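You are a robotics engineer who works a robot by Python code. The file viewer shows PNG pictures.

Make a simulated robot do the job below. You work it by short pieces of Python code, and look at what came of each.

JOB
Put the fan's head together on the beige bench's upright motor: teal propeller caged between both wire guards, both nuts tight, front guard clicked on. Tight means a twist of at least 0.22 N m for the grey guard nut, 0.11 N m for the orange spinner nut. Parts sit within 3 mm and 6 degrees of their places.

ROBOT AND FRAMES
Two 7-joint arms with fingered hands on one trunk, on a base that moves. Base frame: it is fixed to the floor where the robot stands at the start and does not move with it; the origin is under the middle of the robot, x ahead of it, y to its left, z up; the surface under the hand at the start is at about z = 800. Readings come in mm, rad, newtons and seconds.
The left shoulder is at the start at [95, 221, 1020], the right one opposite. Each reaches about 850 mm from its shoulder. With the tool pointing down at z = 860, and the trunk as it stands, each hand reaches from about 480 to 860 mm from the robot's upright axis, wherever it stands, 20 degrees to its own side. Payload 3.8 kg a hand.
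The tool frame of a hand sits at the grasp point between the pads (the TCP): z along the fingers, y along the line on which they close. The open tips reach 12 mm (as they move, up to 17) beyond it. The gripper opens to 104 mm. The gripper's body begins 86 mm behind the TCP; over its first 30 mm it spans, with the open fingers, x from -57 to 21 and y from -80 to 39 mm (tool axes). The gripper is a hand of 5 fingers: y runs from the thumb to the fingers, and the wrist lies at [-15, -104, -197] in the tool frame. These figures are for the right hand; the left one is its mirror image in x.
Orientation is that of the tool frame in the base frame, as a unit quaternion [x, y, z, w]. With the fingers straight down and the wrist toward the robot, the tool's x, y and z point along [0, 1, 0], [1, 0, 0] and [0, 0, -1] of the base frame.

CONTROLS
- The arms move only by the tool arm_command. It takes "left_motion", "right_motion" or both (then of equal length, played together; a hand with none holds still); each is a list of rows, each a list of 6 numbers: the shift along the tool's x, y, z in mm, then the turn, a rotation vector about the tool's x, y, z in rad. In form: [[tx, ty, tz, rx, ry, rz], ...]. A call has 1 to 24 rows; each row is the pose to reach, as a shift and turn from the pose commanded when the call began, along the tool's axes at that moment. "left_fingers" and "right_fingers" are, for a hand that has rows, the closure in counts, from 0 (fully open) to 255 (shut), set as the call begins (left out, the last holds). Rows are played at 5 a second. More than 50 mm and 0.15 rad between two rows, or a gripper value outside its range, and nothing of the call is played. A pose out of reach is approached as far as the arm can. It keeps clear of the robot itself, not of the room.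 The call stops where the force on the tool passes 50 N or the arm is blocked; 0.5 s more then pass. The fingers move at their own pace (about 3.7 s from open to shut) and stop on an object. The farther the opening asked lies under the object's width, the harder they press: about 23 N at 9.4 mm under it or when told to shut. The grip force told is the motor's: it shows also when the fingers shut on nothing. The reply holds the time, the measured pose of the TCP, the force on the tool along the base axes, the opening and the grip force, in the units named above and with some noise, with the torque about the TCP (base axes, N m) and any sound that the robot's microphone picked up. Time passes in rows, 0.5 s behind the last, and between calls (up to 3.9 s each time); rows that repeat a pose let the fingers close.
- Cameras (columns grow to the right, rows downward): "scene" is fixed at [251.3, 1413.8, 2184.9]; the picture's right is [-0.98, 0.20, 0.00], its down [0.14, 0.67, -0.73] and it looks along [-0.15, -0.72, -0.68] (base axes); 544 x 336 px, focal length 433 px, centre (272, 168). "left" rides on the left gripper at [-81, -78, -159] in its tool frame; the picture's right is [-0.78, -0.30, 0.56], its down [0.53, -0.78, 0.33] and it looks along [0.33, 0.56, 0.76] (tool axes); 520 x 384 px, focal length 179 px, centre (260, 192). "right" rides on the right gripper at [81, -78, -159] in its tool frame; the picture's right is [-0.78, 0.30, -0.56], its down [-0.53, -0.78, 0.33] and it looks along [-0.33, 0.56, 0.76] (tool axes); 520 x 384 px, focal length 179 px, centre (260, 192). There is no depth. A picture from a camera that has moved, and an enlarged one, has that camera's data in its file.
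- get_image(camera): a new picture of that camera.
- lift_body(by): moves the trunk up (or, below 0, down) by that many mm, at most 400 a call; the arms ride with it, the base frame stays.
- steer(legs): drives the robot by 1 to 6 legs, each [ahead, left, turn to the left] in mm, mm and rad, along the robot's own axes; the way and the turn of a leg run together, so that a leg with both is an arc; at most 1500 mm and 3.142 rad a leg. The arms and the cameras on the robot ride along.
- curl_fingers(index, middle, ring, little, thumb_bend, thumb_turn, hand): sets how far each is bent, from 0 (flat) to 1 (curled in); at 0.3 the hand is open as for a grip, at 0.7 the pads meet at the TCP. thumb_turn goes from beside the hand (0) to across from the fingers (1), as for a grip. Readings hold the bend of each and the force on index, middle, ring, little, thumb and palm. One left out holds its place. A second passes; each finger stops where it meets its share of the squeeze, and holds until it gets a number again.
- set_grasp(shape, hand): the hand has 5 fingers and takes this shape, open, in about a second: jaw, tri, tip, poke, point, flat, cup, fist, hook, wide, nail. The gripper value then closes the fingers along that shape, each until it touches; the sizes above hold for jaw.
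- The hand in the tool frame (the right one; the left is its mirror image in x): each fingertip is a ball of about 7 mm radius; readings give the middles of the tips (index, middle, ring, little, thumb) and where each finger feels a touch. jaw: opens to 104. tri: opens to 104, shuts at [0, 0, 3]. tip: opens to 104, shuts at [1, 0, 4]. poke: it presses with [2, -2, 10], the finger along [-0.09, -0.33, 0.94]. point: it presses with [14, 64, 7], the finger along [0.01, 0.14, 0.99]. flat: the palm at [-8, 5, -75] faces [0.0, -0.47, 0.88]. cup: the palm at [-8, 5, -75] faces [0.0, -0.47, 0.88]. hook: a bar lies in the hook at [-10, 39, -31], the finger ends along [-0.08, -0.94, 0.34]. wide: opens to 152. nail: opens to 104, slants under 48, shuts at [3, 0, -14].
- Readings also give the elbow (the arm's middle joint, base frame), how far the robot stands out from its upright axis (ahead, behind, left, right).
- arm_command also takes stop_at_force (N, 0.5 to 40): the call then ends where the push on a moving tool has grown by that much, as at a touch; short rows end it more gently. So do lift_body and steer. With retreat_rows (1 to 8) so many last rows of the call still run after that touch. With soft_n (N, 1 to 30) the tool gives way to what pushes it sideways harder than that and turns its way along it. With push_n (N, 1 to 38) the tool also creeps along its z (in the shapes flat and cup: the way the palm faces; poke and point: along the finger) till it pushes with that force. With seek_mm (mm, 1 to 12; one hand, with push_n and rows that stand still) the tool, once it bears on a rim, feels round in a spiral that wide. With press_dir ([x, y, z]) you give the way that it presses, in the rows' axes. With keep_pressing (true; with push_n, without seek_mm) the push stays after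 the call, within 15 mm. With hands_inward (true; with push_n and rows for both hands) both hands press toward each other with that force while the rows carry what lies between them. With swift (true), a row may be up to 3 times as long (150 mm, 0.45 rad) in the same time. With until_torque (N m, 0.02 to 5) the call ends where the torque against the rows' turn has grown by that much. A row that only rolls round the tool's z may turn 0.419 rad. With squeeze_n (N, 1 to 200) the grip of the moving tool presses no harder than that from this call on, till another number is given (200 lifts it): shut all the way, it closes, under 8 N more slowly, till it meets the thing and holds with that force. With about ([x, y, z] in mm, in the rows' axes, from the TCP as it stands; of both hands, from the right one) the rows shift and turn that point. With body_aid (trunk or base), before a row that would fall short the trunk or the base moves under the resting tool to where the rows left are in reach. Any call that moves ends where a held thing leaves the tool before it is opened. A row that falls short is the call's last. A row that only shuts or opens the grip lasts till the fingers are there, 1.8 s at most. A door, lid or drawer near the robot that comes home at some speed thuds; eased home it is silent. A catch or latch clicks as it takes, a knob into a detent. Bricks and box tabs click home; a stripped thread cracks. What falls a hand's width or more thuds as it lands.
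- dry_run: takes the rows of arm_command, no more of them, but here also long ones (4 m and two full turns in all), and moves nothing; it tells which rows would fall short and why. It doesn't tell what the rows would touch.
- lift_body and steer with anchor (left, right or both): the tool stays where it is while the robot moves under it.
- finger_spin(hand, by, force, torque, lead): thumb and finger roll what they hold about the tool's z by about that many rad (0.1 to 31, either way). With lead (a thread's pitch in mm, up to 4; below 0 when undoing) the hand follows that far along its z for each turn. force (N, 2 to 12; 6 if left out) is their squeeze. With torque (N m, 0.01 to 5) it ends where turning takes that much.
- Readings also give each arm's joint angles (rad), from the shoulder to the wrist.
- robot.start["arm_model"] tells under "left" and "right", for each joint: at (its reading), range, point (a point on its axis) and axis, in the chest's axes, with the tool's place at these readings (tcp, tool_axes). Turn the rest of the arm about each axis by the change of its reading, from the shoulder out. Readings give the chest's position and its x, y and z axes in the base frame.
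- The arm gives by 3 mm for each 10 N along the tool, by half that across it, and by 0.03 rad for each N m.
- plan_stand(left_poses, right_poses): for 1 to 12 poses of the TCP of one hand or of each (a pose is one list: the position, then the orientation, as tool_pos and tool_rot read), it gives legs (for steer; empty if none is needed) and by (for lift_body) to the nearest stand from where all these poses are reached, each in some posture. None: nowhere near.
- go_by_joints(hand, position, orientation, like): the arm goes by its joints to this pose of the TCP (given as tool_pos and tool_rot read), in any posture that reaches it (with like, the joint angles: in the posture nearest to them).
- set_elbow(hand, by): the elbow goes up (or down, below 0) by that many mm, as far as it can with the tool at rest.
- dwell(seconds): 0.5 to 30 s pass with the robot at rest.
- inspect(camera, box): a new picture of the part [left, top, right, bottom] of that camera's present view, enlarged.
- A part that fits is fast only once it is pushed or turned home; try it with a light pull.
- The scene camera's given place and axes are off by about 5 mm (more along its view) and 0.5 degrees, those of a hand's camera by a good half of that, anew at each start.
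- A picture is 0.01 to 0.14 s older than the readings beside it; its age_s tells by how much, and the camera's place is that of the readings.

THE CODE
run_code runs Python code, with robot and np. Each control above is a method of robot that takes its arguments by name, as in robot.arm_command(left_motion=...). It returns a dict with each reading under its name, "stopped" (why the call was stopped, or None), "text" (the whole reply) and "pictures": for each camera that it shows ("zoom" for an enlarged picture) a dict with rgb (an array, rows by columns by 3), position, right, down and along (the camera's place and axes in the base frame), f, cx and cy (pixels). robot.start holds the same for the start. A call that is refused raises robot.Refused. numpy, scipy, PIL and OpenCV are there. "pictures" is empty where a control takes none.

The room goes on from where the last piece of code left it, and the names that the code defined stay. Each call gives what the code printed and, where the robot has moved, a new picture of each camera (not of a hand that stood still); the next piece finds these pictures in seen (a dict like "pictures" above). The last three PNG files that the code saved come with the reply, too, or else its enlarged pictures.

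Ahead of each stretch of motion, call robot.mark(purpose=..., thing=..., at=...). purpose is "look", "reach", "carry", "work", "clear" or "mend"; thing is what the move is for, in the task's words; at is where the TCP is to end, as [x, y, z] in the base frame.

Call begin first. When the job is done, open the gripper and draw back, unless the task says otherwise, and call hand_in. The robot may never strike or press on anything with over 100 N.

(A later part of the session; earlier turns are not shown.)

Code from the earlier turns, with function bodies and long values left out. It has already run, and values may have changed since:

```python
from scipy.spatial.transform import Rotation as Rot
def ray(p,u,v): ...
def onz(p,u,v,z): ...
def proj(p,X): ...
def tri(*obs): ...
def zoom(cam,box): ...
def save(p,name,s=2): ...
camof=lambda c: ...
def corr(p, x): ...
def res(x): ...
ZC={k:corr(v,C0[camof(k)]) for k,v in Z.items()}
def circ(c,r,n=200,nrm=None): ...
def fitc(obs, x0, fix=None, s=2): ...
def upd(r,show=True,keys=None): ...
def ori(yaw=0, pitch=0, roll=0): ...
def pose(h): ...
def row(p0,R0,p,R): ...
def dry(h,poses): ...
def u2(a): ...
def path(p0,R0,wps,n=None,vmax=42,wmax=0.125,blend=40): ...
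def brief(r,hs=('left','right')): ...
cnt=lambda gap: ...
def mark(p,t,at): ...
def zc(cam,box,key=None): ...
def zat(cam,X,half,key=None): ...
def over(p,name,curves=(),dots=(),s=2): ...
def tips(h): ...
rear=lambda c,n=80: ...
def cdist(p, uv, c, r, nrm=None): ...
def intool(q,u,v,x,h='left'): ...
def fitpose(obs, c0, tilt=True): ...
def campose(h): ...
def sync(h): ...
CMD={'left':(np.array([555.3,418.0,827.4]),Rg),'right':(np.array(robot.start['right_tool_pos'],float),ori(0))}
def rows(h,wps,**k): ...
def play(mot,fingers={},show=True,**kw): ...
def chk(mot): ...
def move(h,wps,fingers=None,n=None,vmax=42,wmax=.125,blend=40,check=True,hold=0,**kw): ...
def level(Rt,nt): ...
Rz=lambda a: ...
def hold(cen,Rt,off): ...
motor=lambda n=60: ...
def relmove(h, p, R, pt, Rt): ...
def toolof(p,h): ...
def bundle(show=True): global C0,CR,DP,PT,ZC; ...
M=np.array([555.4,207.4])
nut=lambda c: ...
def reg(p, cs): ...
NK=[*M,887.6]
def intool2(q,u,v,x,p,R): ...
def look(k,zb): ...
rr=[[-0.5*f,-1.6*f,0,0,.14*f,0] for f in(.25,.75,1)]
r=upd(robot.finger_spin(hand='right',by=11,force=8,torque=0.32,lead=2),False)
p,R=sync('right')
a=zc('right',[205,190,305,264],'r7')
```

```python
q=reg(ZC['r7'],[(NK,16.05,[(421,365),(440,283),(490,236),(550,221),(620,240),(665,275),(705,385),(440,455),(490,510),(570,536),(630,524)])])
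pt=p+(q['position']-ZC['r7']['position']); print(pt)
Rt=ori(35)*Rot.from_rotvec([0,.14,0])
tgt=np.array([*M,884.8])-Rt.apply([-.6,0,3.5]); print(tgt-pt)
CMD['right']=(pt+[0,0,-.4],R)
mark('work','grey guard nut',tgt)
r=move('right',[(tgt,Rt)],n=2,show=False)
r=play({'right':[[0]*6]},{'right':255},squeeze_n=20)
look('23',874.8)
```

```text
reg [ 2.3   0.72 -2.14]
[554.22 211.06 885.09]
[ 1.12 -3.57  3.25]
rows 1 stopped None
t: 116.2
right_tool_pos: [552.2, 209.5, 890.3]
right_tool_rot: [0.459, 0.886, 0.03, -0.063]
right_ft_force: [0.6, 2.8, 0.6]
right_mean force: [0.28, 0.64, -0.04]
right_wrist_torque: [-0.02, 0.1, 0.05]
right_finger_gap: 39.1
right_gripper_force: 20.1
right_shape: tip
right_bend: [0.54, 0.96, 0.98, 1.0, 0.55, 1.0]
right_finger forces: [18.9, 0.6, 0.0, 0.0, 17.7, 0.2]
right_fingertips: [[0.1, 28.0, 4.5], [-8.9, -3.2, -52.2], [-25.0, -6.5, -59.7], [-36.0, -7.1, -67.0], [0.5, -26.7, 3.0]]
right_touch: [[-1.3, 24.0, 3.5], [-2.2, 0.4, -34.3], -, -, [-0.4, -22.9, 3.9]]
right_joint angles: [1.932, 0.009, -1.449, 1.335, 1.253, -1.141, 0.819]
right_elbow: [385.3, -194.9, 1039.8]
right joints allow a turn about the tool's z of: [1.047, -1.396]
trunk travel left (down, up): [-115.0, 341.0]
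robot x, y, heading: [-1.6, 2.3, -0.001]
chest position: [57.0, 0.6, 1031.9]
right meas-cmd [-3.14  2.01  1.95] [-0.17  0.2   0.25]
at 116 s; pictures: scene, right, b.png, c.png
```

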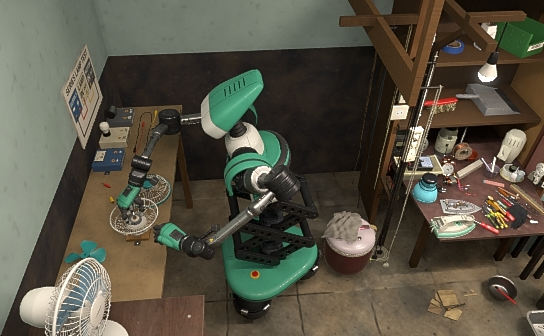

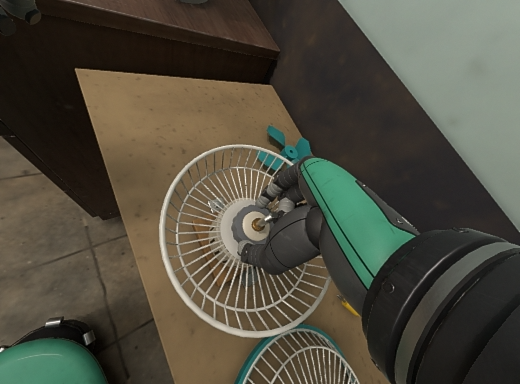

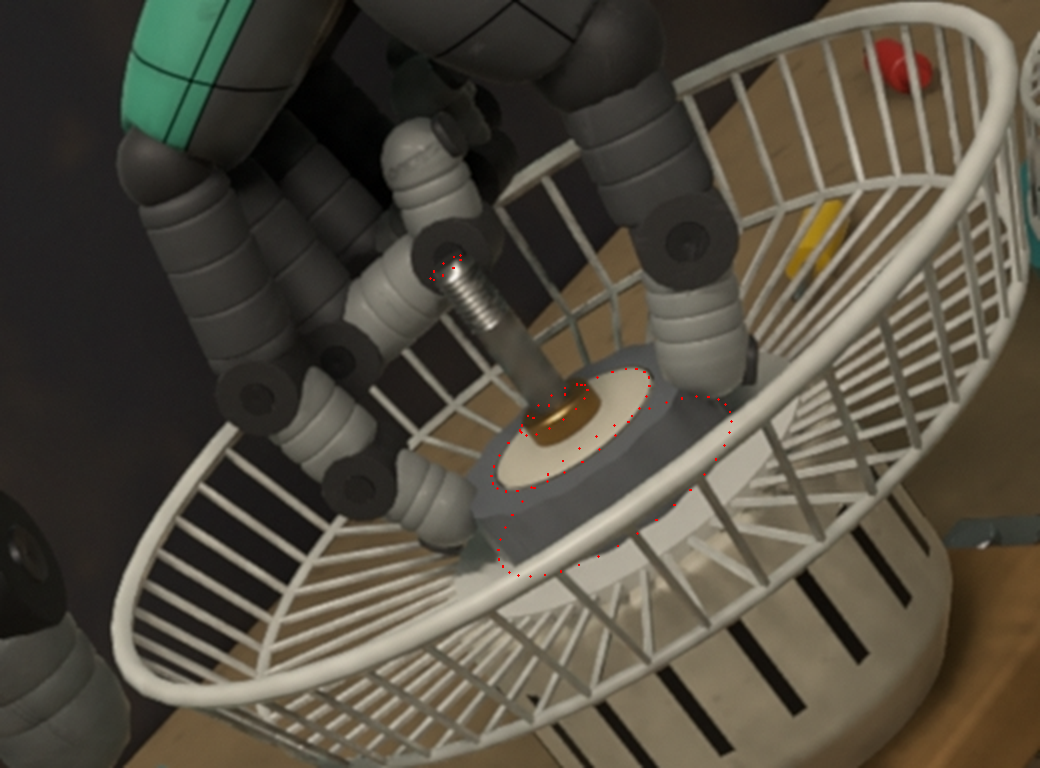

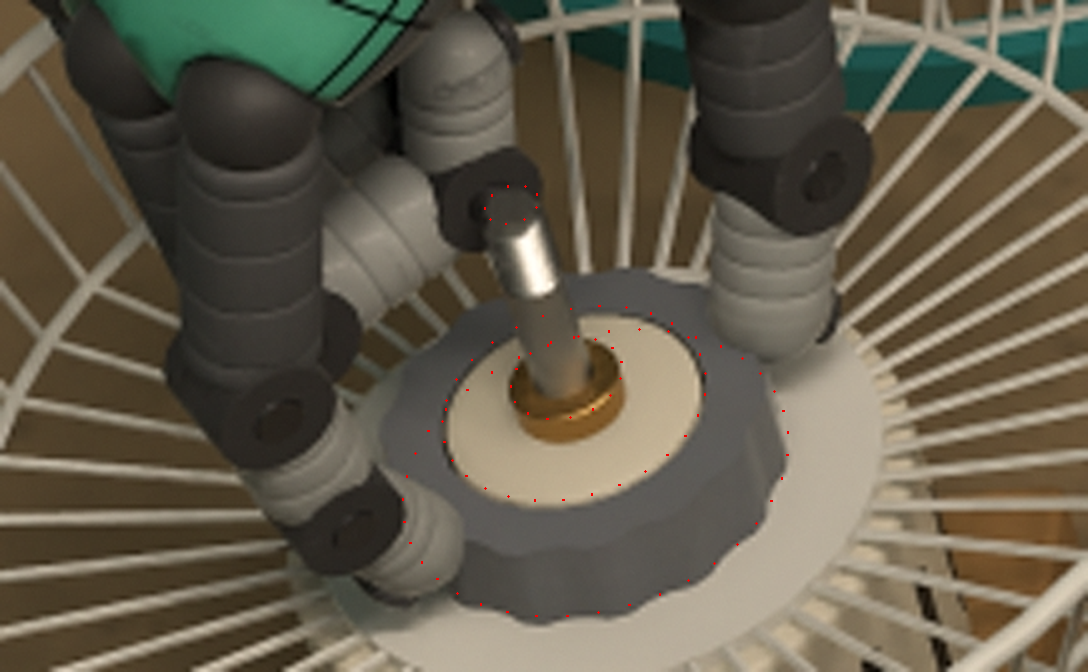

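```python
p0,R0=CMD['right']; ax=R0.inv().apply([0,0,-1])
rr=[[0,0,0,*[float(a) for a in ax*0.045*i]] for i in range(1,15)]
chk({'right':rr})
r=play({'right':rr},until_torque=0.30,about=[0,0,3.5])
look('24',874.8)
```

```text
rows 14 stopped stopped in row 5 (right hand): the torque grew by the amount asked; the commanded pose is now the measured one
t: 118.4
right_tool_pos: [553.6, 209.7, 894.8]
right_tool_rot: [0.538, 0.84, 0.04, -0.06]
right_ft_force: [2.8, 2.6, 5.1]
right_wrist_torque: [0.02, -0.03, 0.21]
right_finger_gap: 35.0
right_gripper_force: 17.6
right_shape: tip
right_bend: [0.59, 1.0, 1.0, 1.0, 0.58, 1.0]
right_finger forces: [25.6, 0.0, 0.0, 0.0, 17.9, 0.0]
right_fingertips: [[1.4, 21.2, 3.1], [-9.6, -1.8, -58.8], [-25.2, -4.1, -65.0], [-36.8, -5.5, -70.9], [3.1, -20.9, 1.8]]
right_touch: [[-2.4, 22.9, 9.5], -, -, -, [-1.2, -22.2, 10.2]]
right_joint angles: [1.958, -0.012, -1.466, 1.358, 1.162, -1.213, 1.056]
right_elbow: [387.2, -185.1, 1046.5]
right joints allow a turn about the tool's z of: [0.873, -1.571]
trunk travel left (down, up): [-115.0, 341.0]
robot x, y, heading: [-1.6, 2.2, -0.001]
chest position: [56.4, 0.1, 1032.1]
stopped in row 5 (right hand): the torque grew by the amount asked; the commanded pose is now the measured one
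right meas-cmd [0. 0. 0.] [0. 0. 0.]
at 118 s; pictures: scene, right, b.png, c.png
```

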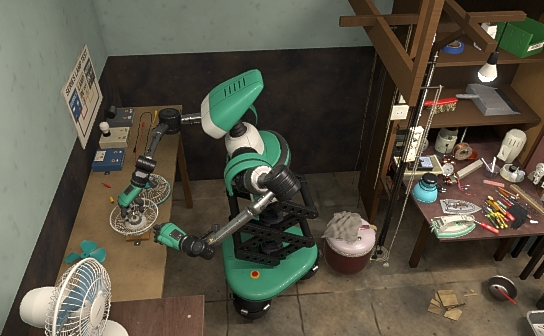

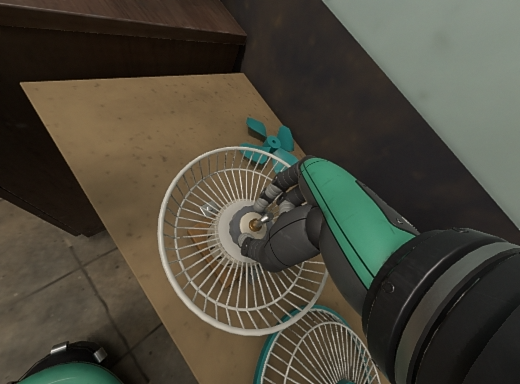

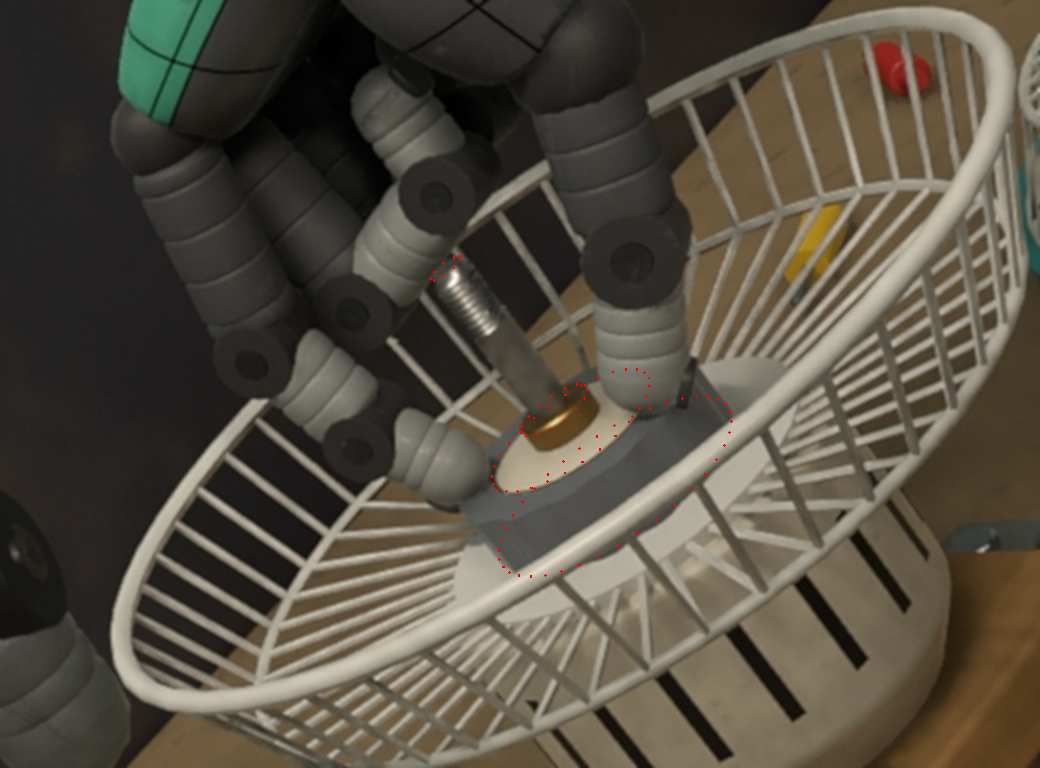

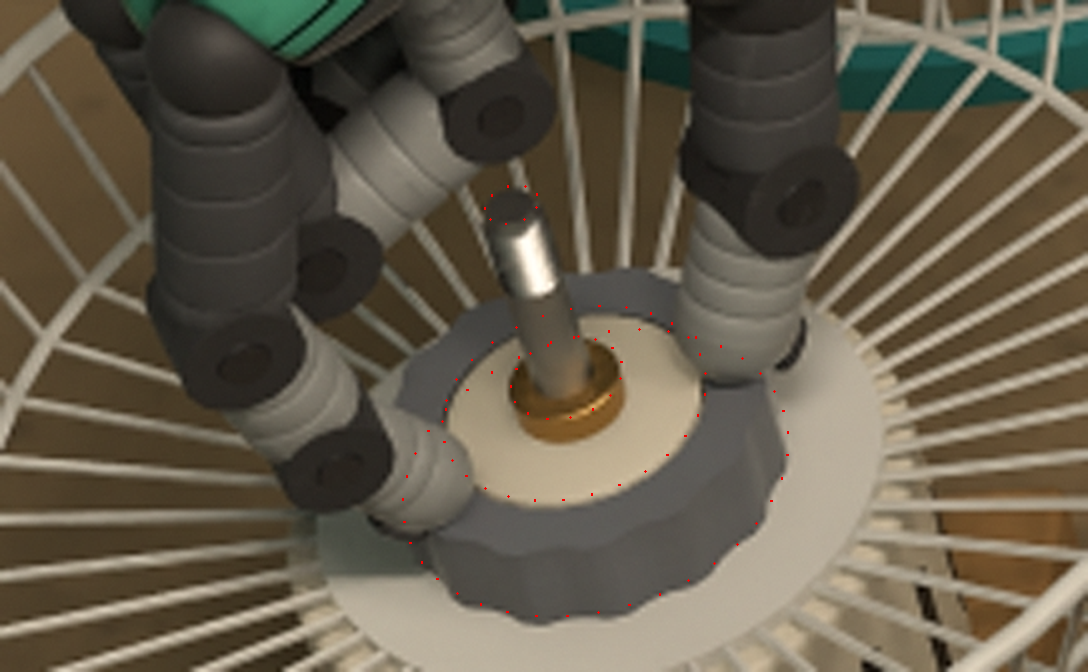

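```python
p0,R0=CMD['right']
mark('clear','grey guard nut',[490,-40,975])
r=play({'right':[[0,0,-2,0,0,0],[0,0,-4,0,0,0]]},{'right':cnt(52)},show=False); print(r['right_finger_gap'],r['right_finger forces'],r['stopped'])
r=move('right',[([*M,965],ori(24)),([490,-40,975],ori(10))],vmax=36,blend=35)
for k,ob in {'Aup':[('lp',494,312),('rp',186,92)],'Alo':[('lp',541,384),('rp',165,146)],'Aupout':[('lp',586,172),('sp',445,240)],'Aloout':[('lp',695,405),('rp',196,240)],'Bup':[('lp',486,408),('sp',606,381),('rp',85,82),('l2p',440,319)],'Bupout':[('lp',612,494),('sp',780,287)],'Btip':[('lp',639,547),('sp',846,276),('l2p',585,311)]}.items():
    X,e=tri(*[(ZC[c],u/2,v/2) for c,u,v in ob]); d=X-CR['hub'][:3]; print(k,e,'r',np.hypot(*d[:2]).round(1),'ang',np.degrees(np.arctan2(d[1],d[0])).round(1),'dz',d[2].round(1))
a=zat('right',[*M,892],60,'r8'); over(a,'a.png',rear([*M,871.5])+motor()[1:])
b=zat('left',[751,297,815],45,'l25'); over(b,'b.png',[circ(CR['hub'][:3],16,20)])
c=zat('scene',[751,297,815],25,'s25'); over(c,'c.png',[circ(CR['hub'][:3],16,20)])
```

```text
53.4 [0.0, 0.1, 0.0, 0.0, 0.0, 0.0] None
rows 11 stopped None
t: 122.3
right_tool_pos: [489.5, -38.8, 973.8]
right_tool_rot: [0.644, 0.765, -0.002, 0.0]
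right_ft_force: [-0.5, 0.9, -0.2]
right_wrist_torque: [0.0, -0.01, -0.03]
right_finger_gap: 52.0
right_gripper_force: 0.0
right_shape: tip
right_bend: [0.5, 0.93, 0.95, 0.96, 0.5, 1.0]
right_finger forces: [0.0, 0.0, 0.0, 0.0, 0.0, 0.0]
right_fingertips: [[0.0, 33.0, 3.7], [-9.1, -3.8, -46.9], [-25.1, -6.6, -54.8], [-37.3, -8.6, -62.6], [-0.1, -34.3, 2.9]]
right_joint angles: [2.147, 0.691, -1.363, 2.091, 1.337, -1.583, 1.218]
right_elbow: [328.8, -384.3, 1091.6]
right joints allow a turn about the tool's z of: [2.443, -3.491]
trunk travel left (down, up): [-115.0, 341.0]
robot x, y, heading: [-1.6, 2.2, -0.001]
chest position: [57.0, 0.3, 1031.6]
right meas-cmd [-0.5  1.2 -1.2] [-0.18  0.15 -0.18]
Aup [0.3, 0.3] r 17.3 ang -76.5 dz -0.4
Alo [0.9, 0.9] r 17.2 ang -119.9 dz -17.0
Aupout [0.2, 0.2] r 55.1 ang -65.5 dz -1.8
Aloout [0.6, 0.6] r 56.2 ang -126.9 dz -17.5
Bup [0.1, 0.2, 0.3, 0.1] r 16.1 ang -162.4 dz -2.5
Bupout [0.1, 0.1] r 55.0 ang -154.8 dz -2.5
Btip [0.1, 0.4, 0.4] r 67.7 ang -159.5 dz -3.1
at 122 s; pictures: scene, right, a.png, b.png, c.png
```

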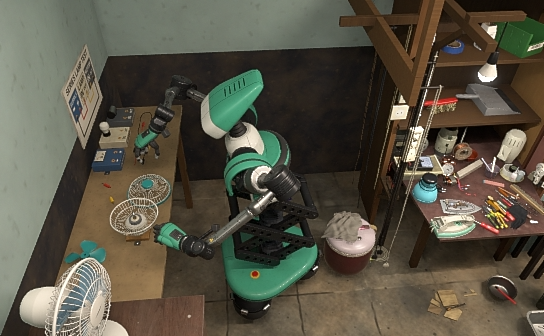

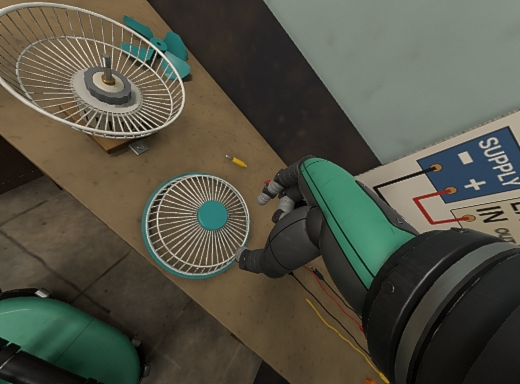

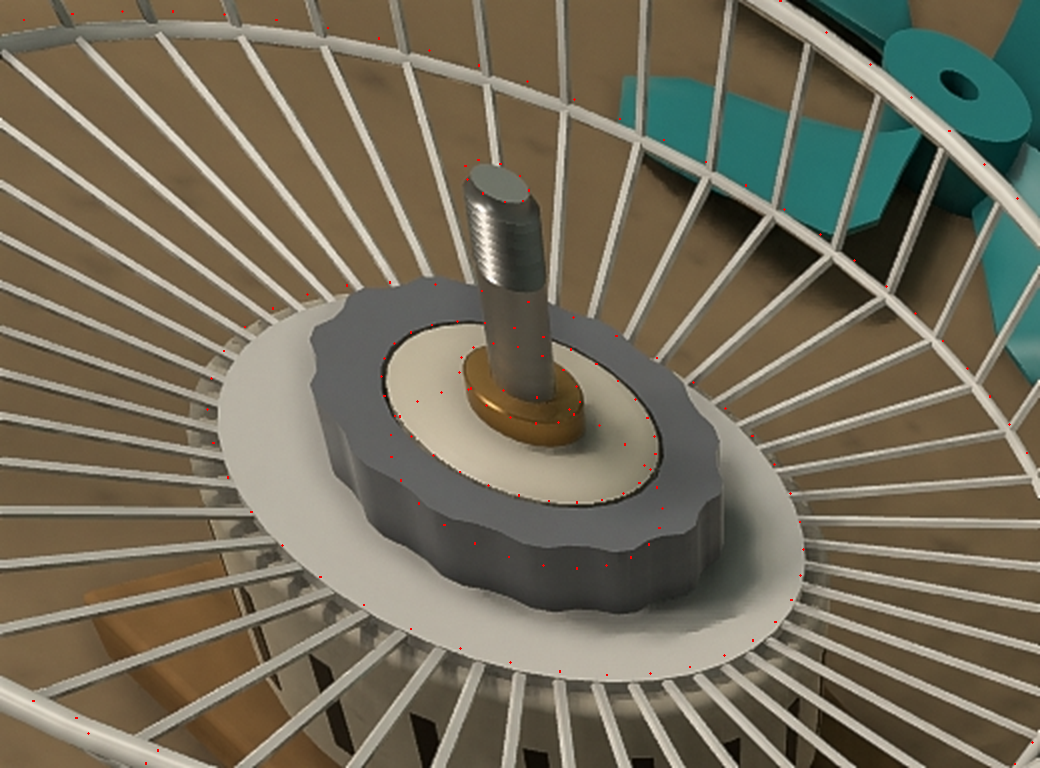

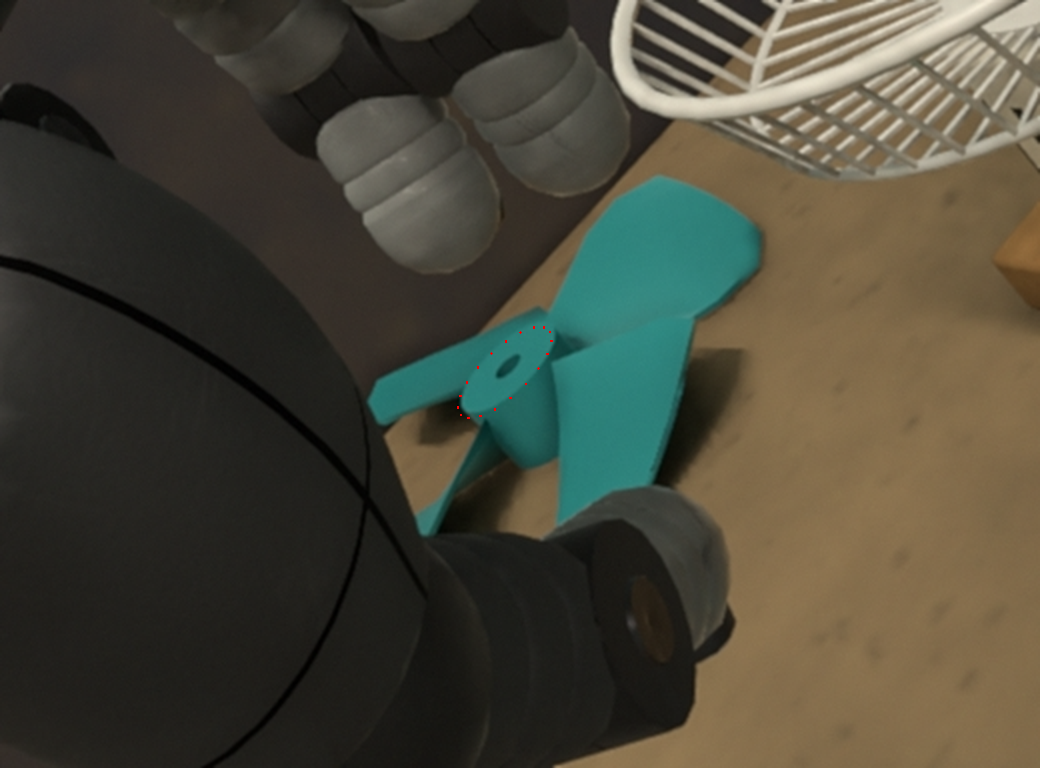

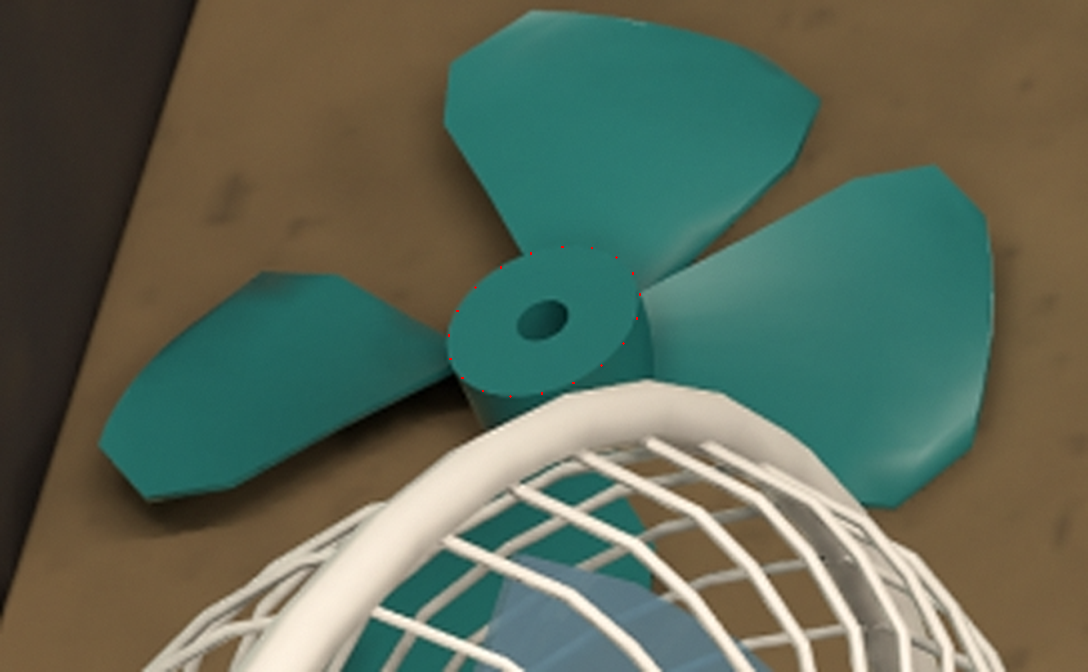

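```python
HB=np.array([751.1,296.8])
mark('reach','teal propeller',[*HB,819.4])
r=upd(robot.set_grasp(shape='tip',hand='left'),False)
print(CMD['left'][0],pose('left')[0],campose('left')[0])
r=move('left',[([670,345,945],ori(-39,8)),([*HB,905],ori(-38)),([*HB,855],ori(-38))],fingers=cnt(46),vmax=36,blend=45)
p,R=sync('left'); print(p)
a=zat('left',[*HB,825],50,'l26'); over(a,'a.png',[circ([*HB,822.9],16,30),circ([*HB,822.9],4.2,12)],tips('left'))
c=zat('scene',[751,297,830],25,'s26'); over(c,'c.png',[circ(CR['hub'][:3],16,20)],tips('left'))
```

```text
[435. 385. 955.] [433.5 385.4 954.5] [433.83 383.78 955.88]
rows 13 stopped None
t: 126.4
left_tool_pos: [751.3, 298.6, 858.0]
left_tool_rot: [0.897, 0.442, -0.001, 0.004]
left_ft_force: [-0.7, 0.0, 0.0]
left_wrist_torque: [-0.02, 0.0, 0.0]
left_finger_gap: 46.4
left_gripper_force: 0.1
left_shape: tip
left_bend: [0.52, 0.93, 0.95, 0.96, 0.51, 1.0]
left_finger forces: [0.0, 0.0, 0.0, 0.1, 0.0, 0.0]
left_fingertips: [[0.3, 29.6, 4.0], [9.4, -3.8, -47.1], [24.8, -6.7, -54.5], [36.0, -8.7, -60.2], [0.2, -30.9, 2.7]]
left_joint angles: [-1.014, 2.557, 1.035, 0.696, -0.693, 0.983, 2.372]
left_elbow: [348.7, 361.6, 1071.5]
left joints allow a turn about the tool's z of: [0.0, -0.349]
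trunk travel left (down, up): [-115.0, 341.0]
robot x, y, heading: [-1.6, 2.2, -0.001]
chest position: [57.2, 0.2, 1031.5]
left meas-cmd [0.2 1.8 3. ] [-0.46 -0.1   0.46]
[753.18 297.46 857.58]
at 126 s; pictures: scene, left, a.png, c.png
```

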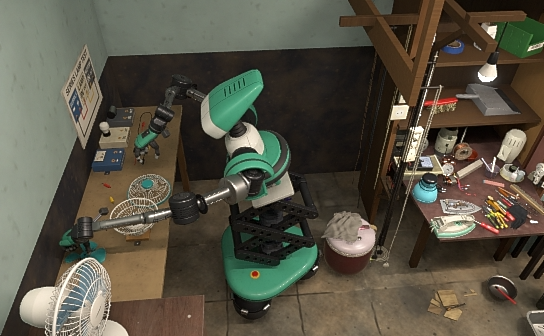

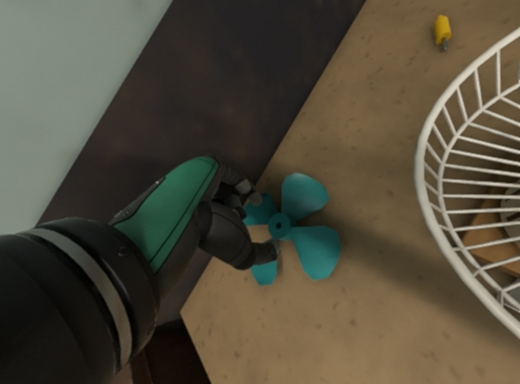

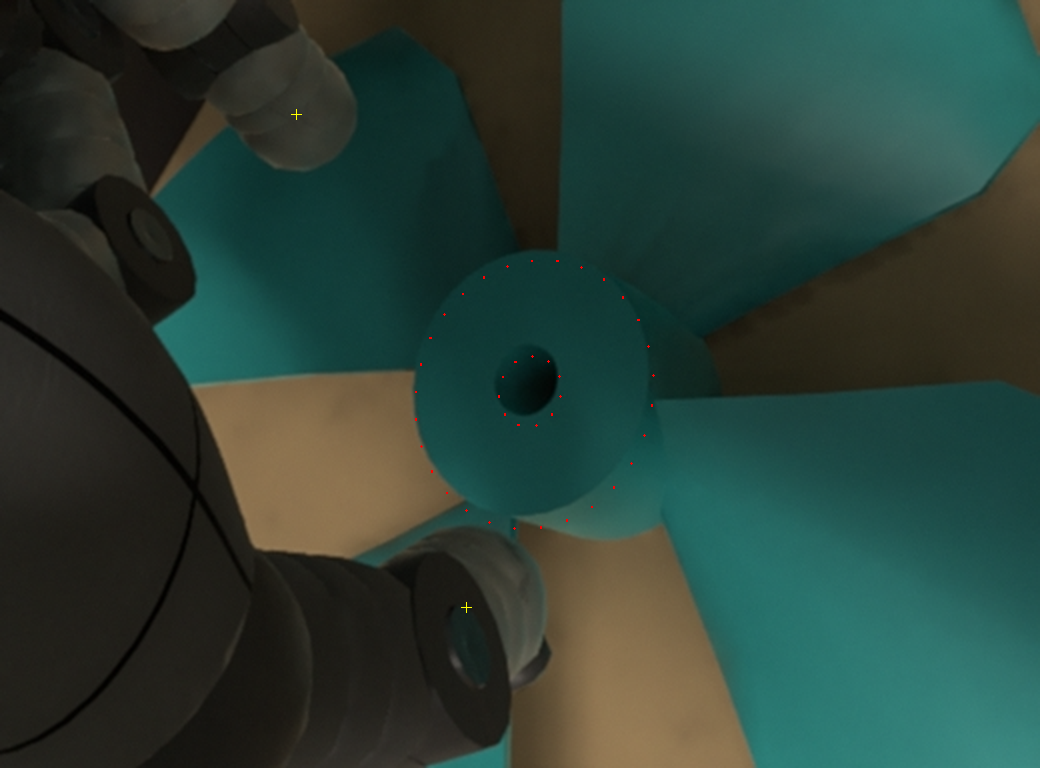

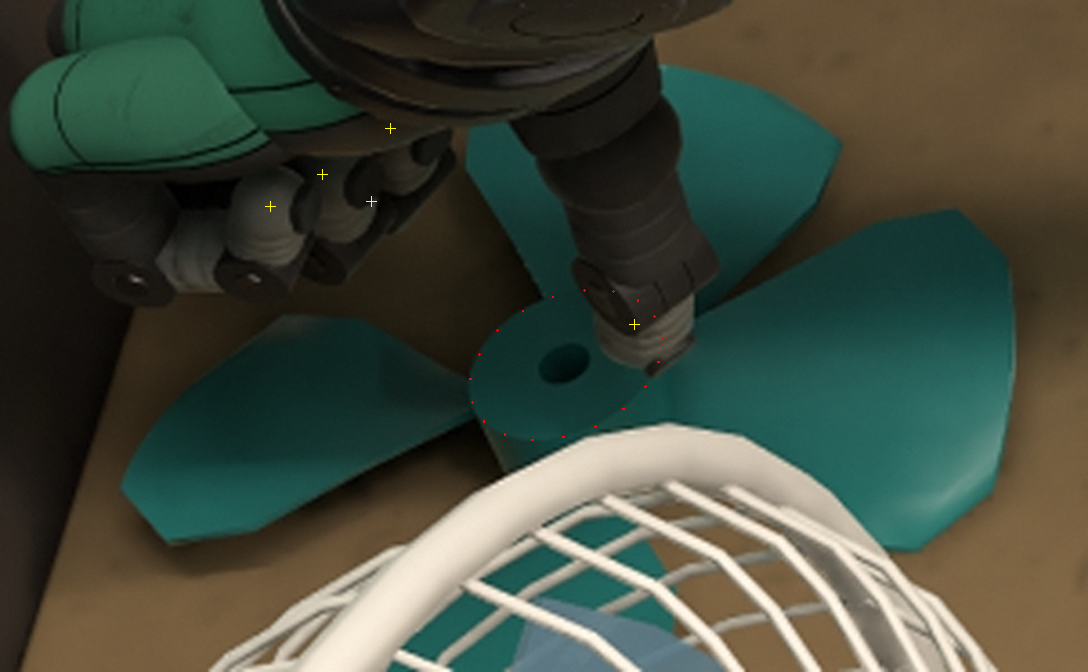

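```python
q=reg(ZC['l26'],[([*HB,822.9],16.06,[(413,385),(435,315),(485,264),(545,249),(605,275),(640,325),(648,385),(630,450),(580,501),(520,516),(460,494),(425,447)])])
pt=p+(q['position']-ZC['l26']['position']); print(pt)
CMD['left']=(np.array([pt[0],pt[1],(pt[2]+857.8)/2]),R)
def dry(h,poses):
    p0,R0=CMD[h]
    r=robot.dry_run(**{h+'_motion':[row(p0,R0,p,R) for p,R in poses]}); print(r['text'].split('\n')[0]); return r
for y in(-38,-15,0):
    dry('left',[([*HB,840],ori(-38)),([*HB,819],ori(-38)),([*HB,880],ori(-38)),([*HB,950],ori(-38)),([650,250,965],ori((y-38)/2)),([*M,960],ori(y)),([*M,911],ori(y))])
```

```text
reg [-1.48  0.98  0.73]
[751.7  298.44 858.31]
left hand would fall short: row 4 (row 4: joint 1, 2 at its end (1 is at the shoulder); short by 36.0 mm and 0.0 rad; another posture of the arm reaches the last pose; with body_aid the robot looks for a place from which the rows are in reach)
left hand would fall short: row 4, 6, 7 (row 4: joint 1, 2 at its end (1 is at the shoulder); short by 36.0 mm and 0.0 rad; another posture of the arm reaches the last pose; with body_aid the robot looks for a place from which the rows are in reach)
left hand would fall short: row 4, 5, 6, 7 (row 4: joint 1, 2 at its end (1 is at the shoulder); short by 36.0 mm and 0.0 rad; another posture of the arm reaches the last pose; with body_aid the robot looks for a place from which the rows are in reach)
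at 126 s; pictures: scene
```

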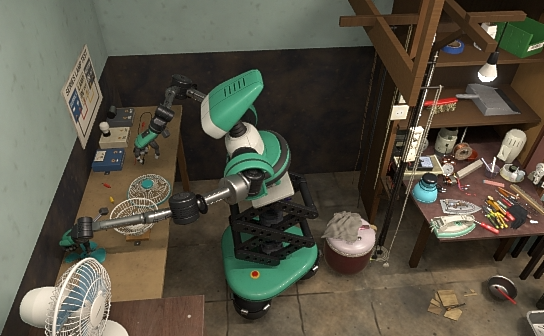

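```python
def drypath(h,pre,start,wps,**k):
    P=path(np.array(start[0],float),start[1],wps,**k); print(len(P),end=' '); return dry(h,pre+P)
st=([*HB,819.4],ori(-38))
for mid,y in [([735,290,925],-38),([725,290,935],-38),([715,300,935],-38),([700,330,935],-38),([725,290,935],-55),([700,330,935],-55)]:
    print(mid,y,end=' '); drypath('left',[([*HB,840],ori(-38)),st],st,[([*HB,850],ori(-38)),(mid,ori(-38)),([650,260,965],ori((y-38)/2)),([*M,962],ori(y)),([*M,911],ori(y))],n=20,blend=25)
```

```text
[735, 290, 925] -38 20 every row is in reach
[725, 290, 935] -38 20 every row is in reach
[715, 300, 935] -38 20 every row is in reach
[700, 330, 935] -38 20 every row is in reach
[725, 290, 935] -55 20 every row is in reach
[700, 330, 935] -55 20 every row is in reach
at 126 s; pictures: scene
```

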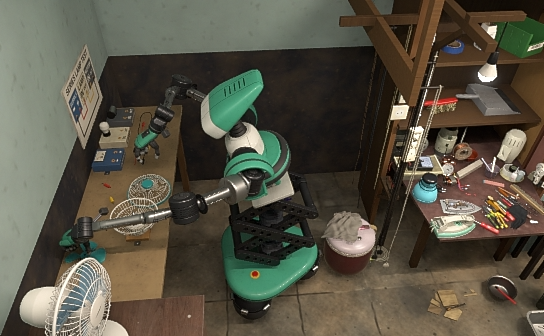

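```python
mark('reach','teal propeller',[*HB,819.4])
tg=np.array([*HB,819.4])-ori(-38).apply([.3,-.6,0])
r=move('left',[(tg,ori(-38))],n=5,stop_at_force=5)
p,R=sync('left'); print(p)
a=zc('left',[215,185,315,259],'l27'); over(a,'a.png',[circ([*HB,822.9],16,30),circ([*HB,822.9],4.2,12)],tips('left'))
```

```text
rows 5 stopped None
t: 128.6
left_tool_pos: [750.8, 295.3, 817.8]
left_tool_rot: [0.897, 0.441, 0.002, 0.0]
left_ft_force: [-1.4, 0.3, 4.7]
left_wrist_torque: [0.06, 0.11, -0.03]
left_finger_gap: 46.4
left_gripper_force: 0.0
left_shape: tip
left_bend: [0.52, 0.93, 0.95, 0.96, 0.51, 1.0]
left_finger forces: [0.3, 0.0, 0.0, 0.0, 4.1, 0.1]
left_fingertips: [[0.3, 29.6, 4.0], [9.4, -3.8, -47.1], [24.8, -6.7, -54.5], [36.0, -8.7, -60.2], [0.2, -30.9, 2.7]]
left_touch: [-, -, -, -, [-4.3, -34.9, 11.0]]
left_joint angles: [-1.07, 2.553, 1.016, 0.723, -0.677, 0.906, 2.349]
left_elbow: [352.3, 361.8, 1054.5]
left joints allow a turn about the tool's z of: [0.0, -0.349]
trunk travel left (down, up): [-115.0, 341.0]
robot x, y, heading: [-1.6, 2.2, -0.001]
chest position: [56.5, -0.0, 1031.6]
left meas-cmd [-0.59 -0.89 -1.6 ] [ 0.1  -0.21  0.36]
[751.81 294.72 818.95]
at 129 s; pictures: scene, left, a.png
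```

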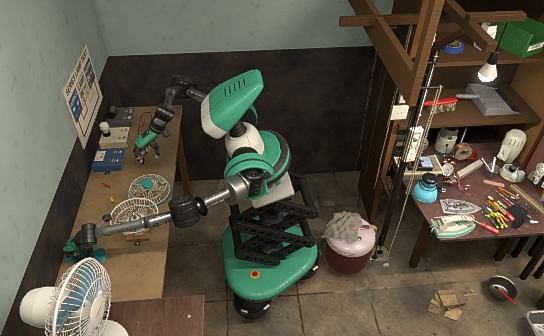

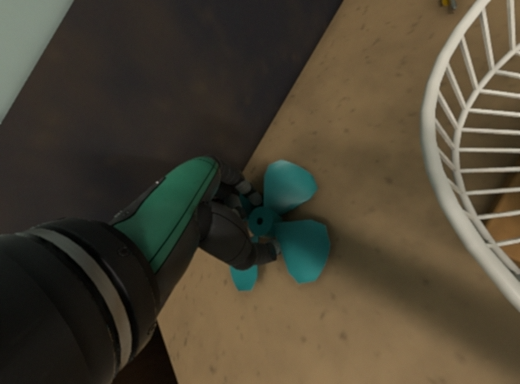

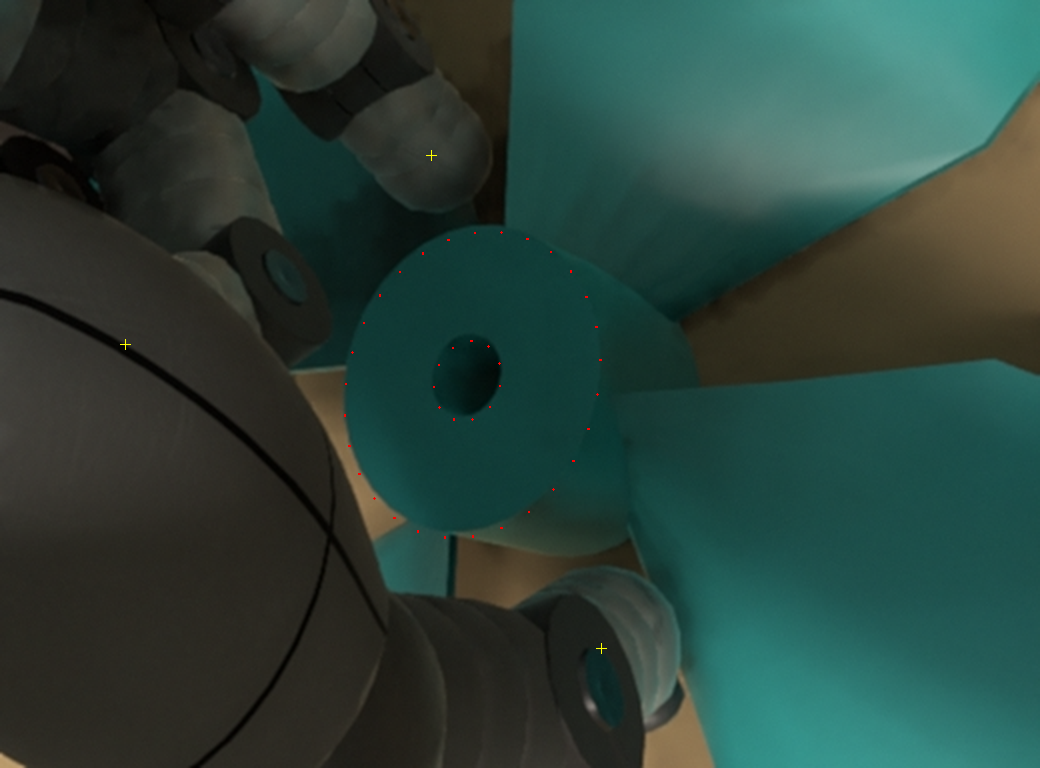

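```python
r=play({'left':[[1.4,-.5,-1.5,0,0,0]]*5},{'left':255},squeeze_n=14)
p,R=sync('left'); print(p)
a=zc('left',[215,185,315,259],'l28'); over(a,'a.png',[circ([*HB,822.9],16,30),circ([*HB,822.9],4.2,12)],tips('left'))
```

```text
rows 5 stopped None
t: 130.1
left_tool_pos: [751.3, 296.7, 818.4]
left_tool_rot: [0.898, 0.44, -0.001, -0.001]
left_ft_force: [0.1, 0.0, 0.2]
left_mean force: [-0.23, -0.12, 0.09]
left_wrist_torque: [0.01, 0.02, 0.01]
left_finger_gap: 28.0
left_gripper_force: 13.7
left_shape: tip
left_bend: [0.6, 0.95, 0.97, 0.98, 0.59, 1.0]
left_finger forces: [11.4, 0.1, 0.0, 0.0, 11.5, 0.1]
left_fingertips: [[-0.2, 19.4, 4.3], [9.1, -4.1, -50.7], [23.8, -6.6, -57.9], [34.9, -7.8, -63.8], [0.2, -20.1, 2.2]]
left_touch: [[-1.1, 15.1, 4.1], -, -, -, [2.0, -16.2, 3.1]]
left_joint angles: [-1.072, 2.557, 1.018, 0.714, -0.674, 0.915, 2.34]
left_elbow: [349.4, 358.3, 1051.7]
left joints allow a turn about the tool's z of: [0.0, -0.349]
trunk travel left (down, up): [-115.0, 341.0]
robot x, y, heading: [-1.6, 2.2, -0.001]
chest position: [57.2, 0.2, 1031.5]
left meas-cmd [-0.56 -0.91 -2.5 ] [0.05 0.15 0.21]
[751.62 295.93 819.18]
at 130 s; pictures: scene, left, a.png
```

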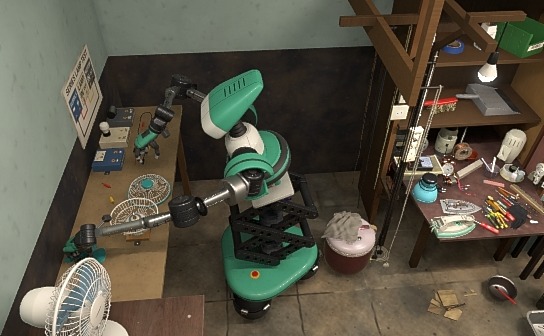

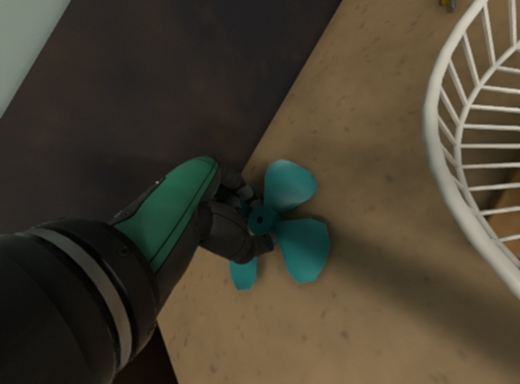

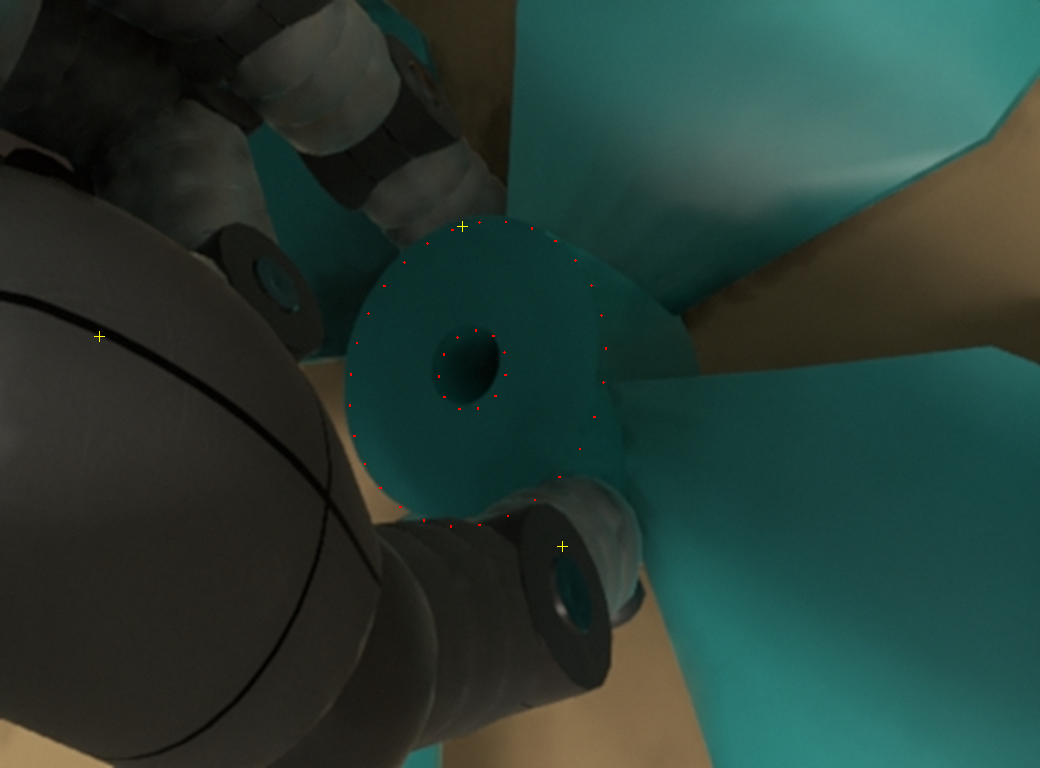

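```python
CMD['left']=(np.array([751.2,296.7,819.3]),CMD['left'][1])
mark('carry','teal propeller',[*M,911.5])
w=[([*HB,860],ori(-38)),([728,290,938],ori(-38)),([650,255,968],ori(-42)),([*M,958],ori(-46))]
P=path(*CMD['left'],w,vmax=28,blend=25); print([(round(float(np.hypot(*(a[:2]-M)))),round(float(a[2]-18))) for a,b in P])
r=move('left',w,vmax=28,blend=25)
p,R=sync('left'); print(p)
hub=lambda c:[circ([c[0],c[1],c[2]+22],16,30),circ([c[0],c[1],c[2]+22],4.2,12),circ(c,16,30)]
a=zc('left',[225,185,325,259],'l29'); b=zat('right',[*M,925],55,'r29'); c=zat('scene',[*M,930],28,'s29')
for q,nm in((a,'a'),(b,'b'),(c,'c')): over(q,nm+'.png',hub(p+[0,0,-18.2])+motor()[1:])
```

```text
[(215, 807), (215, 825), (213, 849), (205, 876), (197, 902), (182, 923), (156, 932), (130, 942), (103, 949), (76, 947), (48, 945), (23, 942), (6, 941), (0, 940)]
rows 14 stopped None
t: 133.3
left_tool_pos: [556.2, 208.7, 957.4]
left_tool_rot: [0.927, 0.375, -0.003, 0.001]
left_ft_force: [0.3, -0.5, -0.2]
left_wrist_torque: [0.01, -0.02, 0.04]
left_finger_gap: 26.4
left_gripper_force: 13.8
left_shape: tip
left_bend: [0.6, 1.0, 1.0, 1.0, 0.6, 1.0]
left_finger forces: [12.7, 0.0, 0.0, 0.1, 13.1, 0.1]
left_fingertips: [[-1.2, 19.1, 3.8], [7.6, -2.3, -57.7], [25.0, -4.7, -64.5], [37.7, -6.4, -70.3], [-2.2, -19.6, 2.6]]
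left_touch: [[-1.5, 15.7, 3.9], -, -, -, [-1.5, -14.6, 3.3]]
left_joint angles: [-0.379, 2.087, 0.885, 1.824, -1.025, 0.96, 2.93]
left_elbow: [212.6, 463.2, 1134.8]
left joints allow a turn about the tool's z of: [1.745, 0.0]
trunk travel left (down, up): [-115.0, 341.0]
robot x, y, heading: [-1.6, 2.2, -0.001]
chest position: [57.0, 0.2, 1032.0]
left meas-cmd [ 0.8  1.3 -0.6] [-0.24  0.28  0.05]
[556.96 205.6  958.25]
at 133 s; pictures: scene, left, a.png, b.png, c.png
```

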